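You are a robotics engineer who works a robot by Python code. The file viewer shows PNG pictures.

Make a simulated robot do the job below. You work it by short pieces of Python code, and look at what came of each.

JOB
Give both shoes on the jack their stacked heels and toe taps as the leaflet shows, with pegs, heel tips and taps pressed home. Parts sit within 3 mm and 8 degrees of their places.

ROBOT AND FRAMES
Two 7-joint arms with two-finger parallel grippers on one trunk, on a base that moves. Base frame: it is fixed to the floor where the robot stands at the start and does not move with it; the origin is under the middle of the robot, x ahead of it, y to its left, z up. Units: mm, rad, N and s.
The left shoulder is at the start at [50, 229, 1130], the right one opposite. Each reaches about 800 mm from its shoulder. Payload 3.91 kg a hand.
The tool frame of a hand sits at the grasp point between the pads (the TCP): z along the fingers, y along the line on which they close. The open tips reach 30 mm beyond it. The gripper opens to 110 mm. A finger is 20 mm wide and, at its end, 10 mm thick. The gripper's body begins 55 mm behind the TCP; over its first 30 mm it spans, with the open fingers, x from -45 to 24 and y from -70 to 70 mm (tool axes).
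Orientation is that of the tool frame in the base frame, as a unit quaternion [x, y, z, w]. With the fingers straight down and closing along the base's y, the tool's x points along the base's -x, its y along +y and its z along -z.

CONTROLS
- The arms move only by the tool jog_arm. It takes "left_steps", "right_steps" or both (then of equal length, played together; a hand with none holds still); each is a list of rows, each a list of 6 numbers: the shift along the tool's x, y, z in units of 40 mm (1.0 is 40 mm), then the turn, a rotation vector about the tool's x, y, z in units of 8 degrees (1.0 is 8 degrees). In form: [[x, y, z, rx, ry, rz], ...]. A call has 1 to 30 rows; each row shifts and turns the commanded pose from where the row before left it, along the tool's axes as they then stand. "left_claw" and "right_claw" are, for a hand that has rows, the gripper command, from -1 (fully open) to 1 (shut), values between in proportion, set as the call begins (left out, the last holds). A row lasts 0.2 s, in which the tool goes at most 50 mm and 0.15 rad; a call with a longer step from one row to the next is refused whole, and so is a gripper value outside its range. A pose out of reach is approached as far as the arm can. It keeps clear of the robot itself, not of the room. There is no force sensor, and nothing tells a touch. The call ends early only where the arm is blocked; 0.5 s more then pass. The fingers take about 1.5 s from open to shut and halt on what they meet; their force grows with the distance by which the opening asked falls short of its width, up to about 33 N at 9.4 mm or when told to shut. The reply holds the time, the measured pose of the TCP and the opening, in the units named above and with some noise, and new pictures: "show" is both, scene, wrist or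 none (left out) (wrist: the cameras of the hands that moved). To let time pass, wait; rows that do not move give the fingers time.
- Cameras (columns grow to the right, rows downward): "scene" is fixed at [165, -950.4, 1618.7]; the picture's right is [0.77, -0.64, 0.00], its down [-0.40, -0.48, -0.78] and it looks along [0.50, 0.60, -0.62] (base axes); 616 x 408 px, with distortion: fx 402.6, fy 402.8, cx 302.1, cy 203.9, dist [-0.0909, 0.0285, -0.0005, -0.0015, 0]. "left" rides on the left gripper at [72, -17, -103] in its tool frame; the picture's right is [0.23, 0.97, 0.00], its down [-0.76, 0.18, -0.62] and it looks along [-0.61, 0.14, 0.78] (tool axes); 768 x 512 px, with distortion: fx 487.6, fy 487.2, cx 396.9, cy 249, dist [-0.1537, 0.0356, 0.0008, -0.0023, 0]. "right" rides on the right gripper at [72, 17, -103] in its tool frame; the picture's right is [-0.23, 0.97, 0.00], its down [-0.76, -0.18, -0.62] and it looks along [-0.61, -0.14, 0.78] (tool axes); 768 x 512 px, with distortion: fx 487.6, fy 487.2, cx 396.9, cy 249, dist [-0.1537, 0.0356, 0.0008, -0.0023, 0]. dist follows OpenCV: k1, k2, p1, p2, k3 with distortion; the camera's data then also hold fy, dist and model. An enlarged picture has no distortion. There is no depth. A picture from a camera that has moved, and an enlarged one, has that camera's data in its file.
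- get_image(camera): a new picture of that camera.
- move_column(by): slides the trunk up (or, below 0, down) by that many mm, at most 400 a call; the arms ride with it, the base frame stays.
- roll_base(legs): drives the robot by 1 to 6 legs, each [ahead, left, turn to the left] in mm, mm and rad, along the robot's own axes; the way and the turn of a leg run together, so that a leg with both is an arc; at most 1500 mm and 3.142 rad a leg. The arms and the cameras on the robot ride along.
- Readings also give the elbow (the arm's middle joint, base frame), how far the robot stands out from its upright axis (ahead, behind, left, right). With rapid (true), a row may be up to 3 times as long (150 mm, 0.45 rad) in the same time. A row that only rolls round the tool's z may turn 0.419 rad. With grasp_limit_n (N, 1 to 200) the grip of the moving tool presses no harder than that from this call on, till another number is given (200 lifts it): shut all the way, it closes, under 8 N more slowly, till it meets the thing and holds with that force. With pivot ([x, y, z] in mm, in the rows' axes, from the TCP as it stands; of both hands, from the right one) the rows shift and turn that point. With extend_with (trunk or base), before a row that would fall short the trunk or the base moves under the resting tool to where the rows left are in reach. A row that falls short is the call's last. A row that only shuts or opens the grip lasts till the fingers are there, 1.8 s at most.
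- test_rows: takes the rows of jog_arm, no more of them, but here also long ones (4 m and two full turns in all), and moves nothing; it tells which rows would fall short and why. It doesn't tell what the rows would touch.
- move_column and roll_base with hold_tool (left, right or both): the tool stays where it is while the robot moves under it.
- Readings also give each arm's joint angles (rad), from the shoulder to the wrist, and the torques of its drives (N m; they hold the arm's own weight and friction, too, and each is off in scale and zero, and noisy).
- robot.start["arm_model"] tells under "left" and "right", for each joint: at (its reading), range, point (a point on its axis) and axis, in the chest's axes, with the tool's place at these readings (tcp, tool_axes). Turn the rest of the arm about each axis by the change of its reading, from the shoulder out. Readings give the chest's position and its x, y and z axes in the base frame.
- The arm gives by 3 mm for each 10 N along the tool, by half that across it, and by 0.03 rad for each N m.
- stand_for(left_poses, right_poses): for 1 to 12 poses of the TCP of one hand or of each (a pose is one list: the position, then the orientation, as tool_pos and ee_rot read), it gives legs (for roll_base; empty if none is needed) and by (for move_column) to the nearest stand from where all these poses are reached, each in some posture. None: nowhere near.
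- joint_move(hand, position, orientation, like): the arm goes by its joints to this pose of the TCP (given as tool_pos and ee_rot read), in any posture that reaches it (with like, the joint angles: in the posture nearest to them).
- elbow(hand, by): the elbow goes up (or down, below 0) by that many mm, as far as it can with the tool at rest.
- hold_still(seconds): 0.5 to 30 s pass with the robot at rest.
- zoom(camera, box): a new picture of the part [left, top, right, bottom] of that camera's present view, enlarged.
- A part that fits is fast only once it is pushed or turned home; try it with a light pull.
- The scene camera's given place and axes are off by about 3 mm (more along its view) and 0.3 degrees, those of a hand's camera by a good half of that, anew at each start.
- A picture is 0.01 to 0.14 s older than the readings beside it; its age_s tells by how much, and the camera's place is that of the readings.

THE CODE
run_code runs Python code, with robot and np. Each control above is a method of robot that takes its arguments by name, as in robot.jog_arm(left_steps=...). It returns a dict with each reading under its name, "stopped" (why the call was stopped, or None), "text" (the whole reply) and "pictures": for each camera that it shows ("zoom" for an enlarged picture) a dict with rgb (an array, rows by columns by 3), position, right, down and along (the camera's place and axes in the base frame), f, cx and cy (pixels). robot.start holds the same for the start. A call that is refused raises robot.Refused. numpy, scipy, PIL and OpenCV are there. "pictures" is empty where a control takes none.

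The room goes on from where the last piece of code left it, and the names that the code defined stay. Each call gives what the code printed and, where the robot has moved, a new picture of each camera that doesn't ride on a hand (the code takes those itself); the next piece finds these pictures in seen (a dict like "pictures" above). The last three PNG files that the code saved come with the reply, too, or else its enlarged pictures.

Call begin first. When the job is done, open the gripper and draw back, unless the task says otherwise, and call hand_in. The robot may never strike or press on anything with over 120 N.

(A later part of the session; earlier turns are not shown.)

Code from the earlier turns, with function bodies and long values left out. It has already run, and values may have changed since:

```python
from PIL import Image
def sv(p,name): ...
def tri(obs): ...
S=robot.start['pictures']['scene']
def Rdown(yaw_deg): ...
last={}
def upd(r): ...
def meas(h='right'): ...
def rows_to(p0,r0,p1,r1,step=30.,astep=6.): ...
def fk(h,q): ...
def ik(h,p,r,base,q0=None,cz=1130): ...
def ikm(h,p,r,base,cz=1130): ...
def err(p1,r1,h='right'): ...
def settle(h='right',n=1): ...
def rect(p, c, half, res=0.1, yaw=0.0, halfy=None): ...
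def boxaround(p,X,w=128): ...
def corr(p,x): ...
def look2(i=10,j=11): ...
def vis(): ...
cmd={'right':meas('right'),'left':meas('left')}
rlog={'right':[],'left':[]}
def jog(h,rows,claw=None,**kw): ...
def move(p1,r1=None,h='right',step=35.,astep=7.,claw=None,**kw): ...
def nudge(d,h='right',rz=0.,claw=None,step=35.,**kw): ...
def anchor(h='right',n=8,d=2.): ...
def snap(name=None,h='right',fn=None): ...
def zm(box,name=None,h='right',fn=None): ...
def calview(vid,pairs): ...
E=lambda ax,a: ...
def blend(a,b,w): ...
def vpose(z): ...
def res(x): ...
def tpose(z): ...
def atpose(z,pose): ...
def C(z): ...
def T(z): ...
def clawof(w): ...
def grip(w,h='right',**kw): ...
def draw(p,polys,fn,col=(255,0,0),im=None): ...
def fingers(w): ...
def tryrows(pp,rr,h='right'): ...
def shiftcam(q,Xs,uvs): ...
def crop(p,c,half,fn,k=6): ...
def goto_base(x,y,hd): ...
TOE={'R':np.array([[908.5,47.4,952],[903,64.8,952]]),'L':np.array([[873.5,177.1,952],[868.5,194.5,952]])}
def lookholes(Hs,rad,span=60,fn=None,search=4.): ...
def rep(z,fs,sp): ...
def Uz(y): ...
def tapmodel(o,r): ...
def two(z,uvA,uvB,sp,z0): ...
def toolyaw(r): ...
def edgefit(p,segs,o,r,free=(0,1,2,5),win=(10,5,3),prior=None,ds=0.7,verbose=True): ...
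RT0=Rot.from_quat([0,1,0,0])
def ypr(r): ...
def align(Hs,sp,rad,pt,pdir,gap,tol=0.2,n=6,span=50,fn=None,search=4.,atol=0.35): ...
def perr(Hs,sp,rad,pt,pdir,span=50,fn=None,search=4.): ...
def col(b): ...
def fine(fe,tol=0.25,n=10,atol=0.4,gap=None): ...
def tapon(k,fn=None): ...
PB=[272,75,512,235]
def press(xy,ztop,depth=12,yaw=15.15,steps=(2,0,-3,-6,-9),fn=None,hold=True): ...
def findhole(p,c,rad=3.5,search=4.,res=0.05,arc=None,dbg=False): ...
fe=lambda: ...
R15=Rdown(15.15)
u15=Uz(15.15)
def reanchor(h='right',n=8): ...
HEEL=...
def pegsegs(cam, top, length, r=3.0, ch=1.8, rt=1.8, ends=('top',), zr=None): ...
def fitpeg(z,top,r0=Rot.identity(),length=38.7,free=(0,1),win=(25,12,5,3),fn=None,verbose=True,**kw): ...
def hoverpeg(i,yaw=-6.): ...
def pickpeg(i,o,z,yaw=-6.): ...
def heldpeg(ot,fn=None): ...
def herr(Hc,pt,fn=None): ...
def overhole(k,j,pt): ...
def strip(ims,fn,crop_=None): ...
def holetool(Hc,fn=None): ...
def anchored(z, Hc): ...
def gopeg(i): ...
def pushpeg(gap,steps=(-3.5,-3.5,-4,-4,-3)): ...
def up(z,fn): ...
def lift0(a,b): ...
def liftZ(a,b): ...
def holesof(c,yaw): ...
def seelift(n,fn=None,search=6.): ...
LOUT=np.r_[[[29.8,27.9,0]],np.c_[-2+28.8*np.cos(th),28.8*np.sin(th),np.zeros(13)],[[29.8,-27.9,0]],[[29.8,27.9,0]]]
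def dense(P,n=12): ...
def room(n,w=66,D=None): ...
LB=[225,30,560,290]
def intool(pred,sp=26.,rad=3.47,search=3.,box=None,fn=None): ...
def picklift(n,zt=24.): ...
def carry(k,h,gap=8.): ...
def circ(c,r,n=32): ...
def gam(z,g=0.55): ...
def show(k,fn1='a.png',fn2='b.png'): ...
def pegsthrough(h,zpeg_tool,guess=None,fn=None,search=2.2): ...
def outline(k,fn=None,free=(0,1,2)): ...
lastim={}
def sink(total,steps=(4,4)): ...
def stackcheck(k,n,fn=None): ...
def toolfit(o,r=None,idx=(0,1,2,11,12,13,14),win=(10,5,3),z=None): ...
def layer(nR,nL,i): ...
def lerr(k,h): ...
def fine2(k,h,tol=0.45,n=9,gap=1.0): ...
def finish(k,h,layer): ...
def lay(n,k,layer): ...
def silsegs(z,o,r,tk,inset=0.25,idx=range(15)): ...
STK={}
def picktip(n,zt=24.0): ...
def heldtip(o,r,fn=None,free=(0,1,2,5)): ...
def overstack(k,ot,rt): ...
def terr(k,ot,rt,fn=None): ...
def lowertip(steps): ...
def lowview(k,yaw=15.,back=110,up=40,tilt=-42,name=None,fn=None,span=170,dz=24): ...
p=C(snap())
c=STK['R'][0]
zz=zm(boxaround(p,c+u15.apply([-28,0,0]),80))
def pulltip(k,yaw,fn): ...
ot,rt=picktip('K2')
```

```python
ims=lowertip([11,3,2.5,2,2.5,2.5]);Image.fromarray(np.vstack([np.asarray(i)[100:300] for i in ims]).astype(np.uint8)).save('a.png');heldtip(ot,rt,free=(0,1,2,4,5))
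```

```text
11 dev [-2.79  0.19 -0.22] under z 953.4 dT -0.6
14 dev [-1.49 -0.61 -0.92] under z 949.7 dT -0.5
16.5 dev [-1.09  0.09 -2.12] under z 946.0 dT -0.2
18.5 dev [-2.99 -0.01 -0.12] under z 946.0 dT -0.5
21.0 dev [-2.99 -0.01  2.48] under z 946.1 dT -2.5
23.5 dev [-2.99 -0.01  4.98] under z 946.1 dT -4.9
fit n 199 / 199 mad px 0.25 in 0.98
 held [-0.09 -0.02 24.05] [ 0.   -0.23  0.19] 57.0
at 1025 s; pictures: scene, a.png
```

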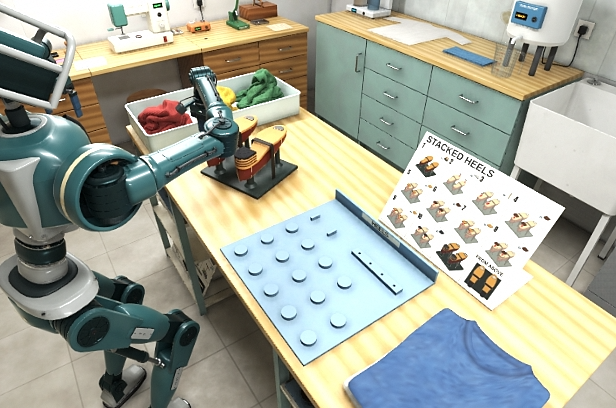

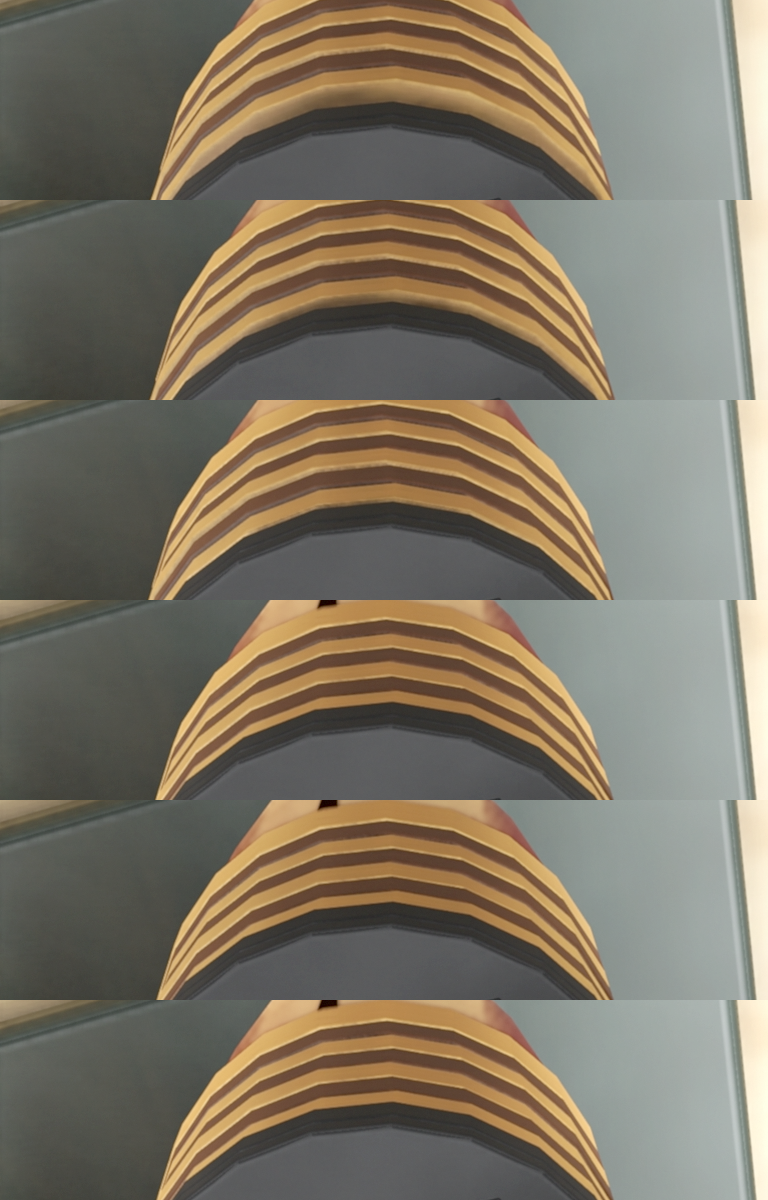

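```python
col(5);grip(70);col(18.5);nudge([0,0,25]);grip(0)
STK['L']=(np.array([684.3,141.6,945.2]),Uz(14.5))
def press(xy,ztop,depth=12,yaw=15.15,steps=(2,0,-3,-6,-9),fn=None,hold=True):
    move([xy[0],xy[1],ztop+30+12],Rdown(yaw));settle();ims=[];t0=last['right_joint torques'][0]
    for s in list(steps)+[-depth]:
        o=move([xy[0],xy[1],ztop+30+s],Rdown(yaw),step=4)
        print('  ',s,'z',round(o['right_tool_pos'][2]-30,1),'dev',rlog['right'][-1][:3] if rlog['right'] else None,'dT',round(o['right_joint torques'][0]-t0,1))
        if fn and s in (2,-depth): ims.append(zm(PB)['rgb'])
        if o['stopped'] or rlog['right'][-1][2]>21: break
    if hold: settle(n=2)
    move([xy[0],xy[1],ztop+30+25],Rdown(yaw),step=8)
    if fn: Image.fromarray(np.hstack(ims).astype(np.uint8)).save(fn)
press(STK['L'][0][:2],953.0,depth=20,yaw=14.5,steps=(2,0,-4,-8,-12,-16))
nudge([0,0,15]);grip(110);nudge([-40,-10,20]);z=lowview('L',up=15,tilt=-48,fn='a.png',span=190,dz=20)
p=C(snap());c=STK['L'][0];zz=zm(boxaround(p,c+u15.apply([-28,0,0]),80));Image.fromarray(gam(zz,0.6)['rgb']).rotate(180).save('b.png')
```

```text
2 z 953.4 dev [-0.9 -0.4 -1.6] dT 0.2
   0 z 951.8 dev [-2.  -0.1 -1.2] dT -1.5
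   -4 z 951.7 dev [-2.  -0.1  2.7] dT -5.8
   -8 z 951.6 dev [-2.  -0.1  6.6] dT -9.4
   -12 z 951.5 dev [-2.1 -0.1 10.5] dT -12.2
   -16 z 951.5 dev [-2.1 -0.1 14.5] dT -15.5
   -20 z 951.4 dev [-2.2 -0.2 18.4] dT -19.8
at 1043 s; pictures: scene, a.png, b.png
```

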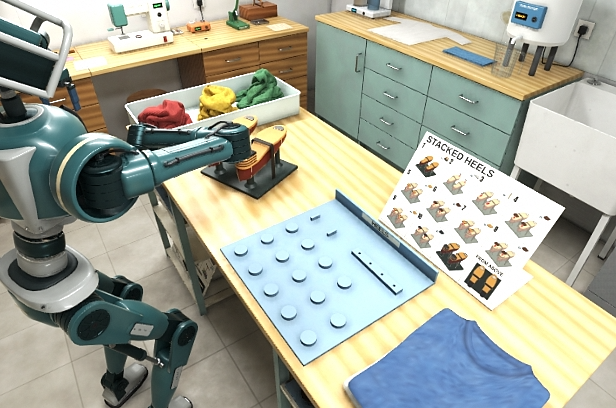

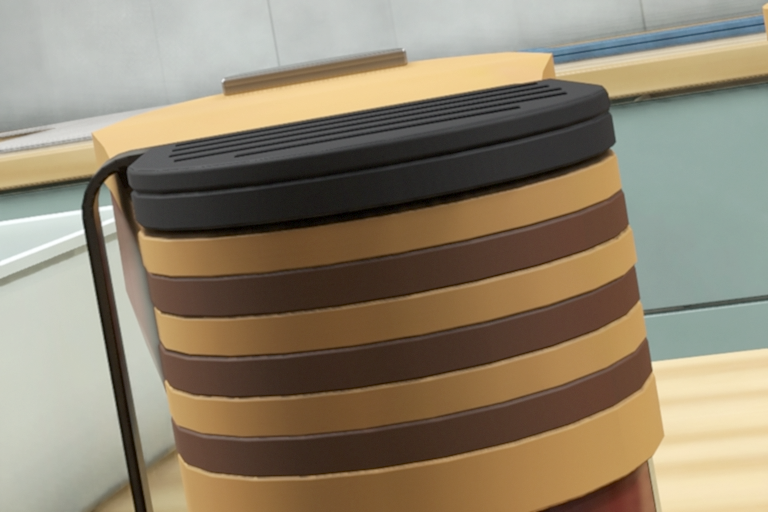

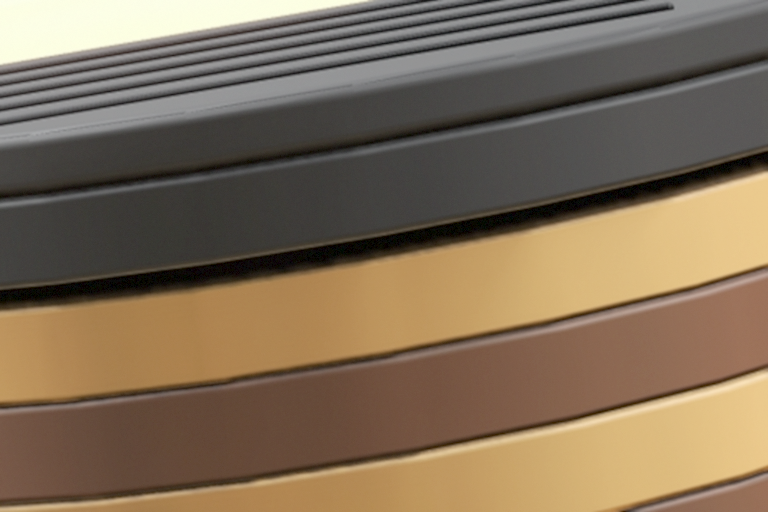

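```python
pulltip('L',14.5,'a.png')
grip(0);press(STK['L'][0][:2],953.0,depth=15,yaw=14.5,steps=(2,-4,-10))
nudge([0,0,25]);move(np.r_[STK['R'][0][:2],1035],Rdown(14.2));press(STK['R'][0][:2],953.0,depth=20,yaw=14.2,steps=(2,0,-6,-12,-16))
nudge([0,0,40]);grip(110)
ims=[]
for k in 'RL':
    c=STK[k][0]+[0,0,7];move(c+[-10,0,80],R15);settle();z=C(zm([240,0,540,240]))
    sg=[(LOUT[i]-[0,0,.25],LOUT[i+1]-[0,0,.25]) for i in (0,1,12,13,14)]
    o,r=edgefit(z,sg,c,u15,free=(0,1),win=(14,7,4));o,r=edgefit(z,sg,o,r,win=(4,3));print(k,o,u15.inv().apply(o-HEEL[k].mean(0)),r.as_euler('xyz',degrees=True)[2]);ims.append(gam(z,0.7)['rgb'])
strip(ims,'b.png')
```

```text
fit n 135 / 199 mad px 1.32 in 0.47
[-1.21 -0.24 37.  ]
fit n 115 / 199 mad px 1.45 in 0.43
fit n 107 / 199 mad px 0.2 in 0.88
[-0.25  1.35 25.92] [ 0.    0.   -1.63]
58.0
[-1.24  0.03 -1.1 ] 58.0 [684.3, 141.7, 976.5]
[-1.14  0.03 -4.6 ] 58.0 [684.4, 141.7, 976.5] 2.9299999999999997
   2 z 955.1 dev [-0.8  0.1  0.1] dT -0.7
   -4 z 952.9 dev [-0.5  1.3  3.9] dT -4.7
   -10 z 952.8 dev [-0.6  1.3  9.8] dT -9.9
   -15 z 952.7 dev [-0.7  1.2 14.7] dT -14.6
   2 z 955.0 dev [0.78 0.47 0.  ] dT -0.8
   0 z 954.2 dev [1.08 1.27 1.2 ] dT -0.7
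   -6 z 952.8 dev [-0.22  0.77  5.8 ] dT -5.2
   -12 z 952.7 dev [-0.22  0.67 11.7 ] dT -10.3
   -16 z 952.6 dev [-0.32  0.67 15.6 ] dT -13.4
   -20 z 952.6 dev [-0.42  0.67 19.6 ] dT -17.0
fit n 183 / 189 mad px 0.94 in 0.67
fit n 189 / 189 mad px 0.22 in 0.96
R [719.73   1.3  953.23] [-0.61 -0.45 35.73] 13.936970219335661
fit n 184 / 189 mad px 1.0 in 0.58
fit n 189 / 189 mad px 0.22 in 0.96
L [683.53 140.55 953.43] [-0.39 -0.78 35.93] 13.686899145035213
at 1080 s; pictures: scene, a.png, b.png
```

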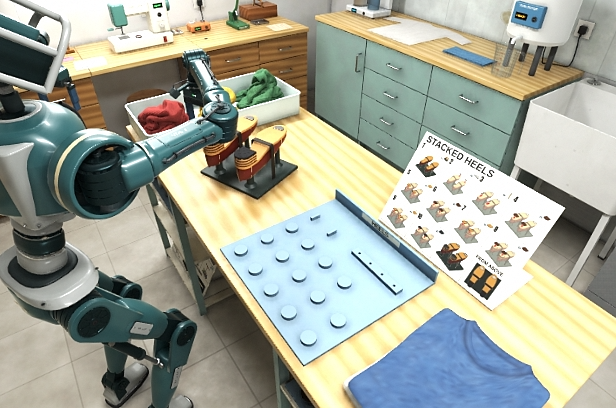

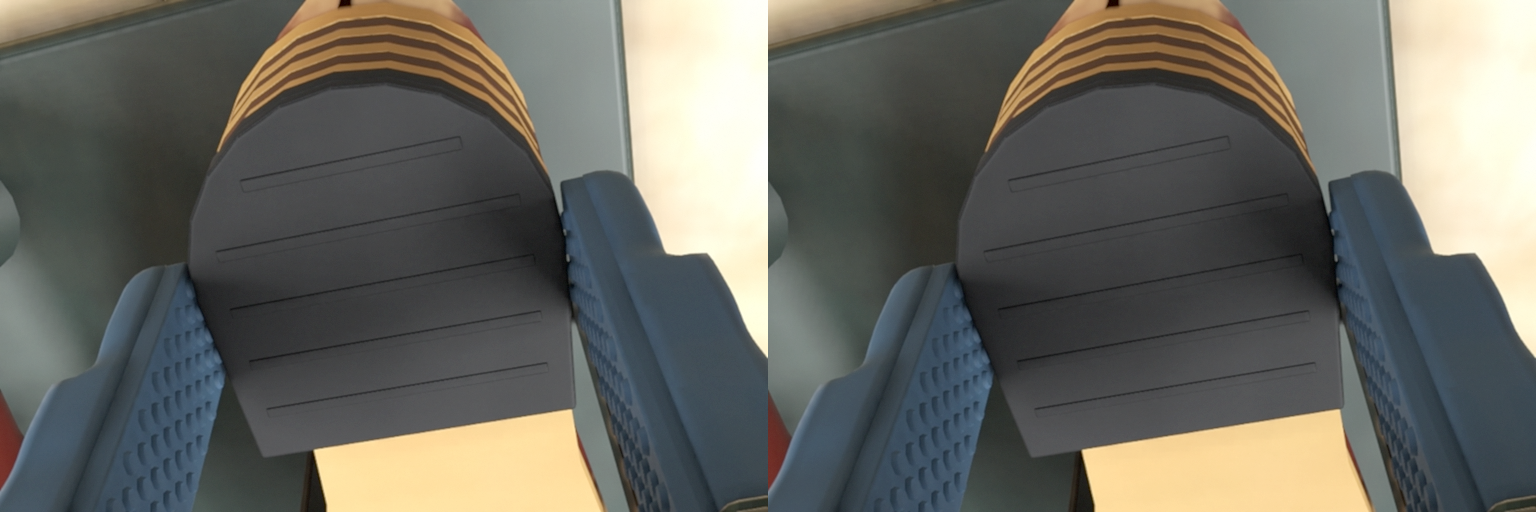

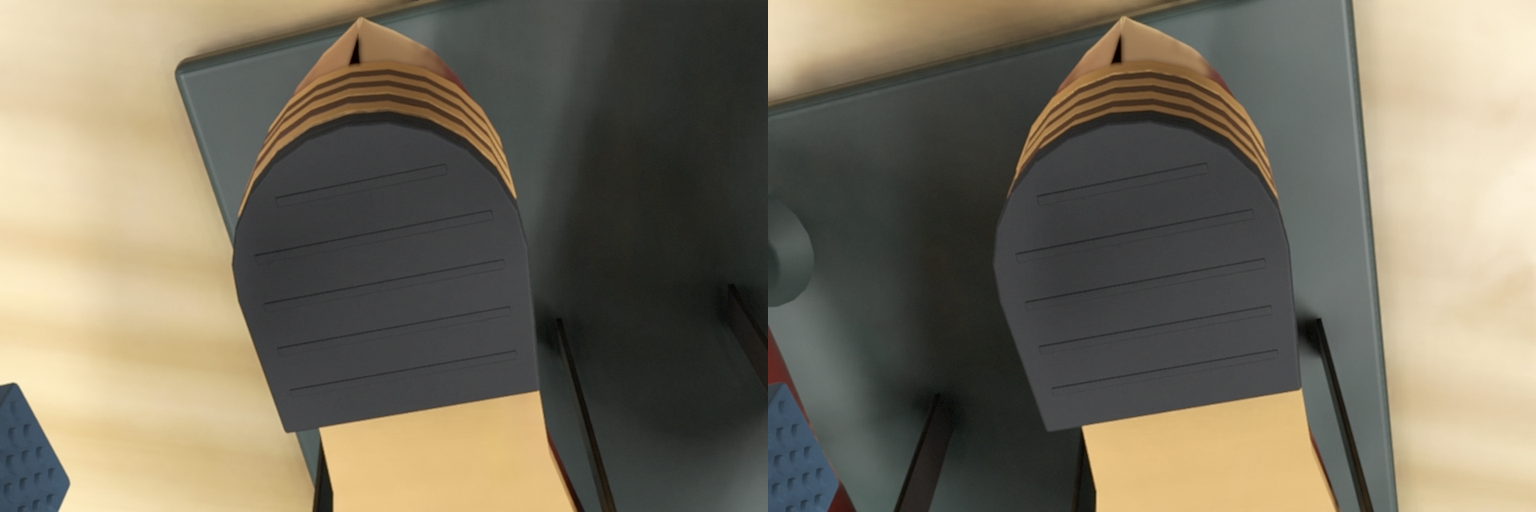

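```python
ims=[]
for k in 'LR':
    nudge([-30,-8,10]);z=lowview(k,up=35,tilt=-48,span=190)
    p=C(snap());zz=zm(boxaround(p,TOE[k].mean(0)+u15.apply([-10,0,2]),80));ims.append(np.asarray(zz['rgb'])[::-1,::-1])
strip(ims,'a.png')
nudge([-20,-30,60]);move([560,-330,1060],Rdown(10),claw=-1);move([480,-420,1080],Rdown(10));settle()
print(last['right_tool_pos'],last['right_grip_width'],last['left_tool_pos'],last['left_grip_width'])
sv(zm([190,100,310,205],h='scene'),'b.png');sv(zm([210,180,450,370],h='scene'),'c.png')
```

```text
[608.1, -51.3, 1007.7] 110.3 [327.4, 467.7, 1090.4] 109.9
at 1088 s; pictures: scene, a.png, b.png, c.png
```

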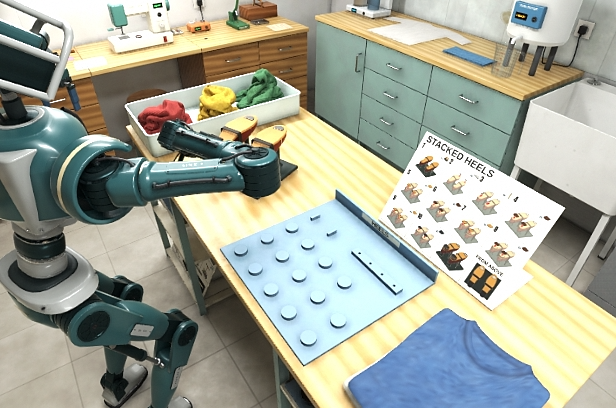

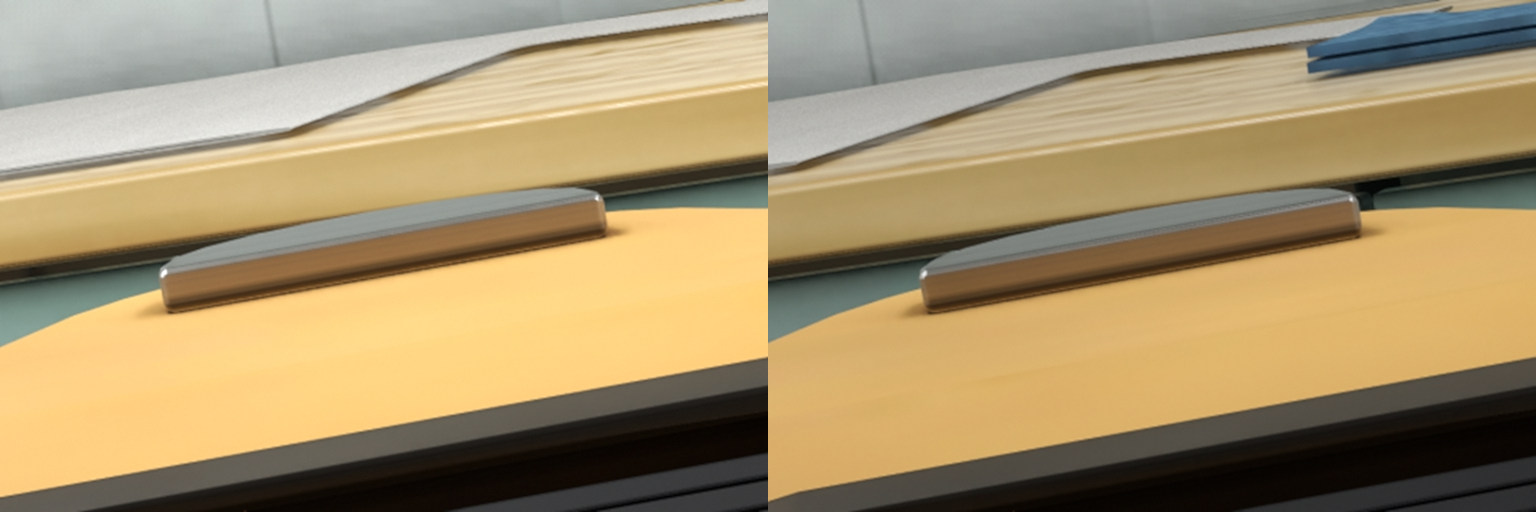

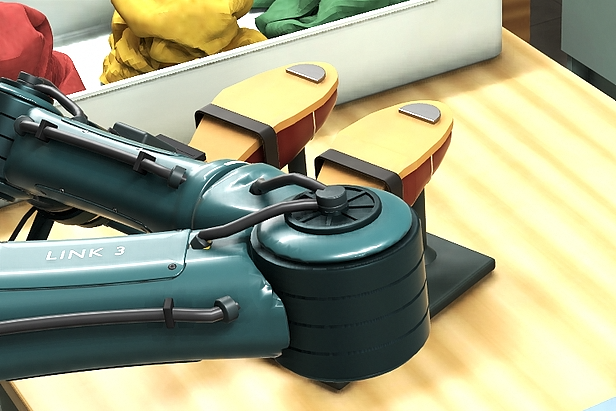

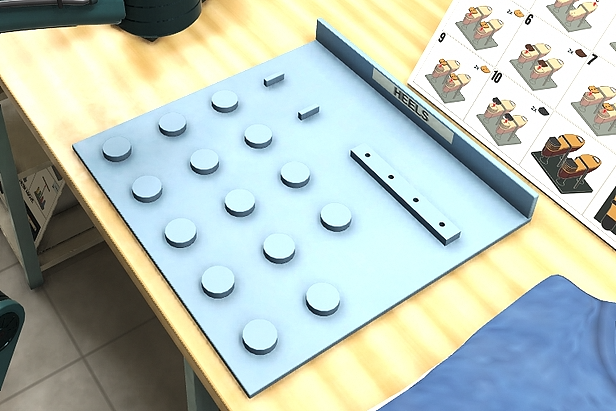

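```python
o=upd(robot.hold_still(seconds=0.5));print(o['text']);print(cmd['right'][0],rlog['right'][-5:])
cmd['right']=meas();p,r=cmd['right'];print(r.apply([0,0,1]))
for pp,rr in [(p+[0,0,50],r),(p+[30,-10,70],R15),([660,-100,1080],R15)]:
    print(pp,robot.test_rows(right_steps=rows_to(p,r,pp,rr))['text'])
sv(snap(),'a.png')
```

```text
t: 1088.0
left_tool_pos: [327.4, 467.7, 1090.4]
left_ee_rot: [-0.319, 0.948, 0.001, 0.0]
left_grip_width: 109.9
left_joint angles: [2.405, 1.56, -1.927, 2.154, -1.286, 1.962, -2.155]
left_joint torques: [3.62, -6.2, 7.12, -1.33, 0.03, 0.02, 0.04]
left_elbow: [61.6, 540.0, 1163.0]
right_tool_pos: [608.1, -51.3, 1007.7]
right_ee_rot: [-0.123, 0.913, 0.05, 0.386]
right_grip_width: 110.3
right_joint angles: [1.669, 1.012, -1.726, 2.512, 0.742, -1.492, 1.607]
right_joint torques: [8.82, 0.15, 4.44, -0.01, -0.62, 0.11, -0.01]
right_elbow: [526.0, -384.1, 1166.6]
trunk travel left (down, up): [-372.0, 131.0]
robot x, y, heading: [156.4, 5.8, 0.307]
stands out: [440.0, 295.0, 600.0, 543.0]
chest position: [158.3, 5.8, 1151.7]
chest axes: [[0.9523, 0.3051, 0.0], [-0.3051, 0.9523, 0.0], [0.0, 0.0, 1.0]]
[ 480. -420. 1080.] [array([-0.25,  0.07,  1.1 , -0.32, -0.05,  0.71]), array([ 12.45,  14.97, -30.  ,  -0.32,  -0.05,   0.71]), array([ 48.1 , 278.7 , -52.1 ,   9.82, -44.76,   5.06]), array([128.1 , 368.7 , -72.2 ,   9.82, -44.76,   5.06]), array([128.1 , 368.7 , -72.3 ,   9.82, -44.76,   5.06])]
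[ 0.69  0.19 -0.7 ]
[ 608.1  -51.3 1057.7] every row is in reach
[ 638.1  -61.3 1077.7] every row is in reach
[660, -100, 1080] every row is in reach
at 1088 s; pictures: scene, a.png
```

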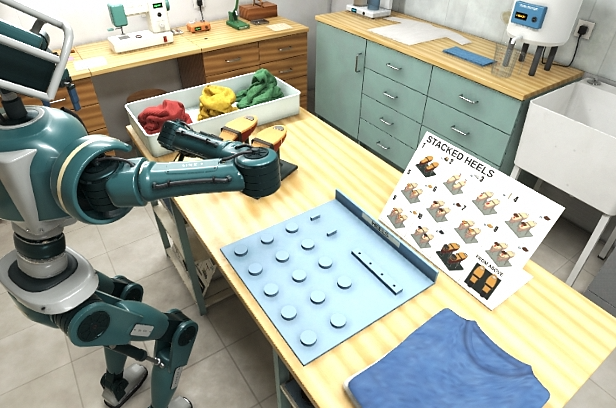

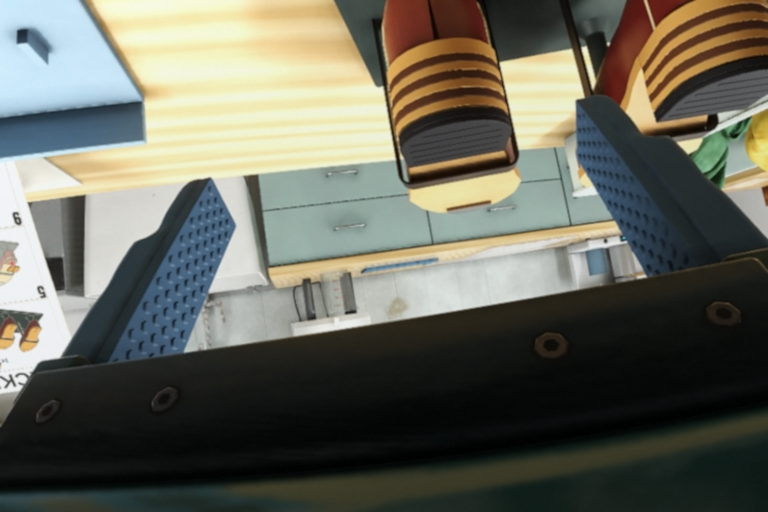

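```python
move([660,-100,1080],R15);print(last['right_tool_pos'])
if tryrows([620,-380,1070],R15): move([620,-380,1070],R15)
print(last['right_tool_pos'])
goto_base(40,0,10)
robot.hold_still(seconds=2)
Zn=zm([190,100,310,205],h='scene');sv(Zn,'a.png')
Sn=snap(h='scene');Image.fromarray(((np.asarray(S['rgb']).astype(float)+np.asarray(Sn['rgb']))/2).astype(np.uint8)).save('b.png')
```

```text
[657.2, -100.0, 1079.6]
[617.1, -380.5, 1068.5]
None [40.1, 1.8, 0.173] [443.6, -445.0, 1068.1] [269.3, 434.7, 1092.3]
at 1096 s; pictures: scene, a.png, b.png
```

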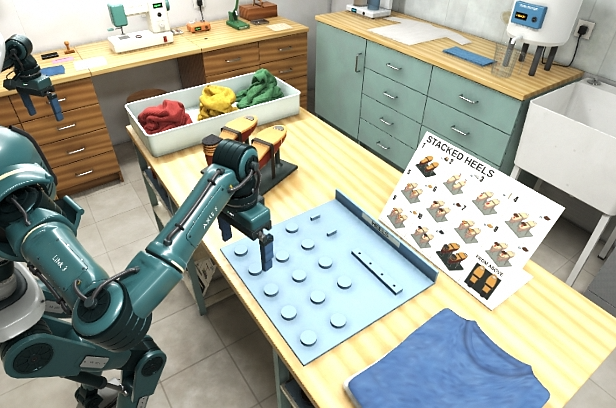

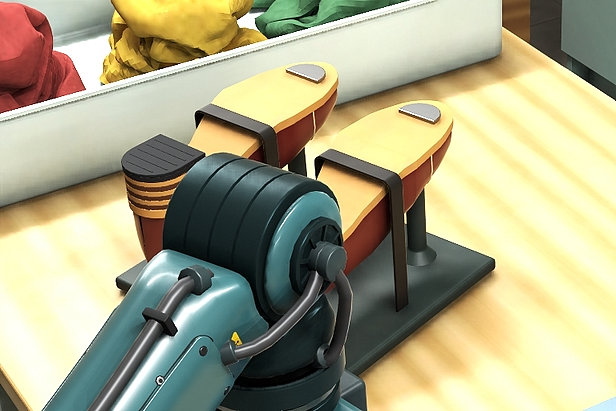

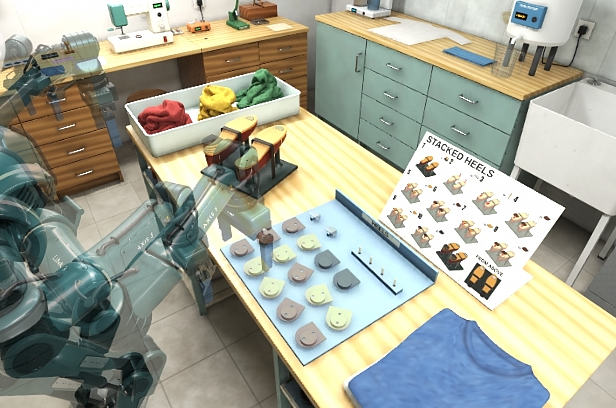

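```python
if tryrows([350,-450,1010],Rdown(5)): move([350,-450,1010],Rdown(5))
print(last['right_tool_pos'],last['right_grip_width'])
sv(zm([190,100,310,205],h='scene'),'a.png')
```

```text
[350.1, -448.0, 1010.1] 110.3
at 1097 s; pictures: scene, a.png
```

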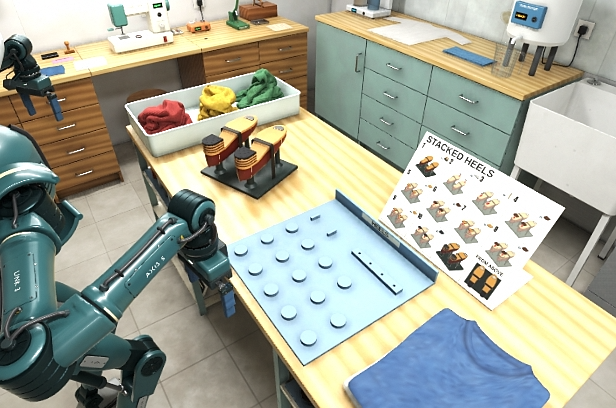

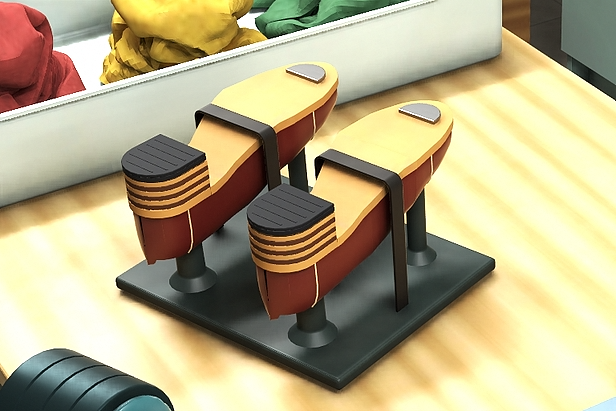

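Request:
hand_in()

```text
Handed in.
```

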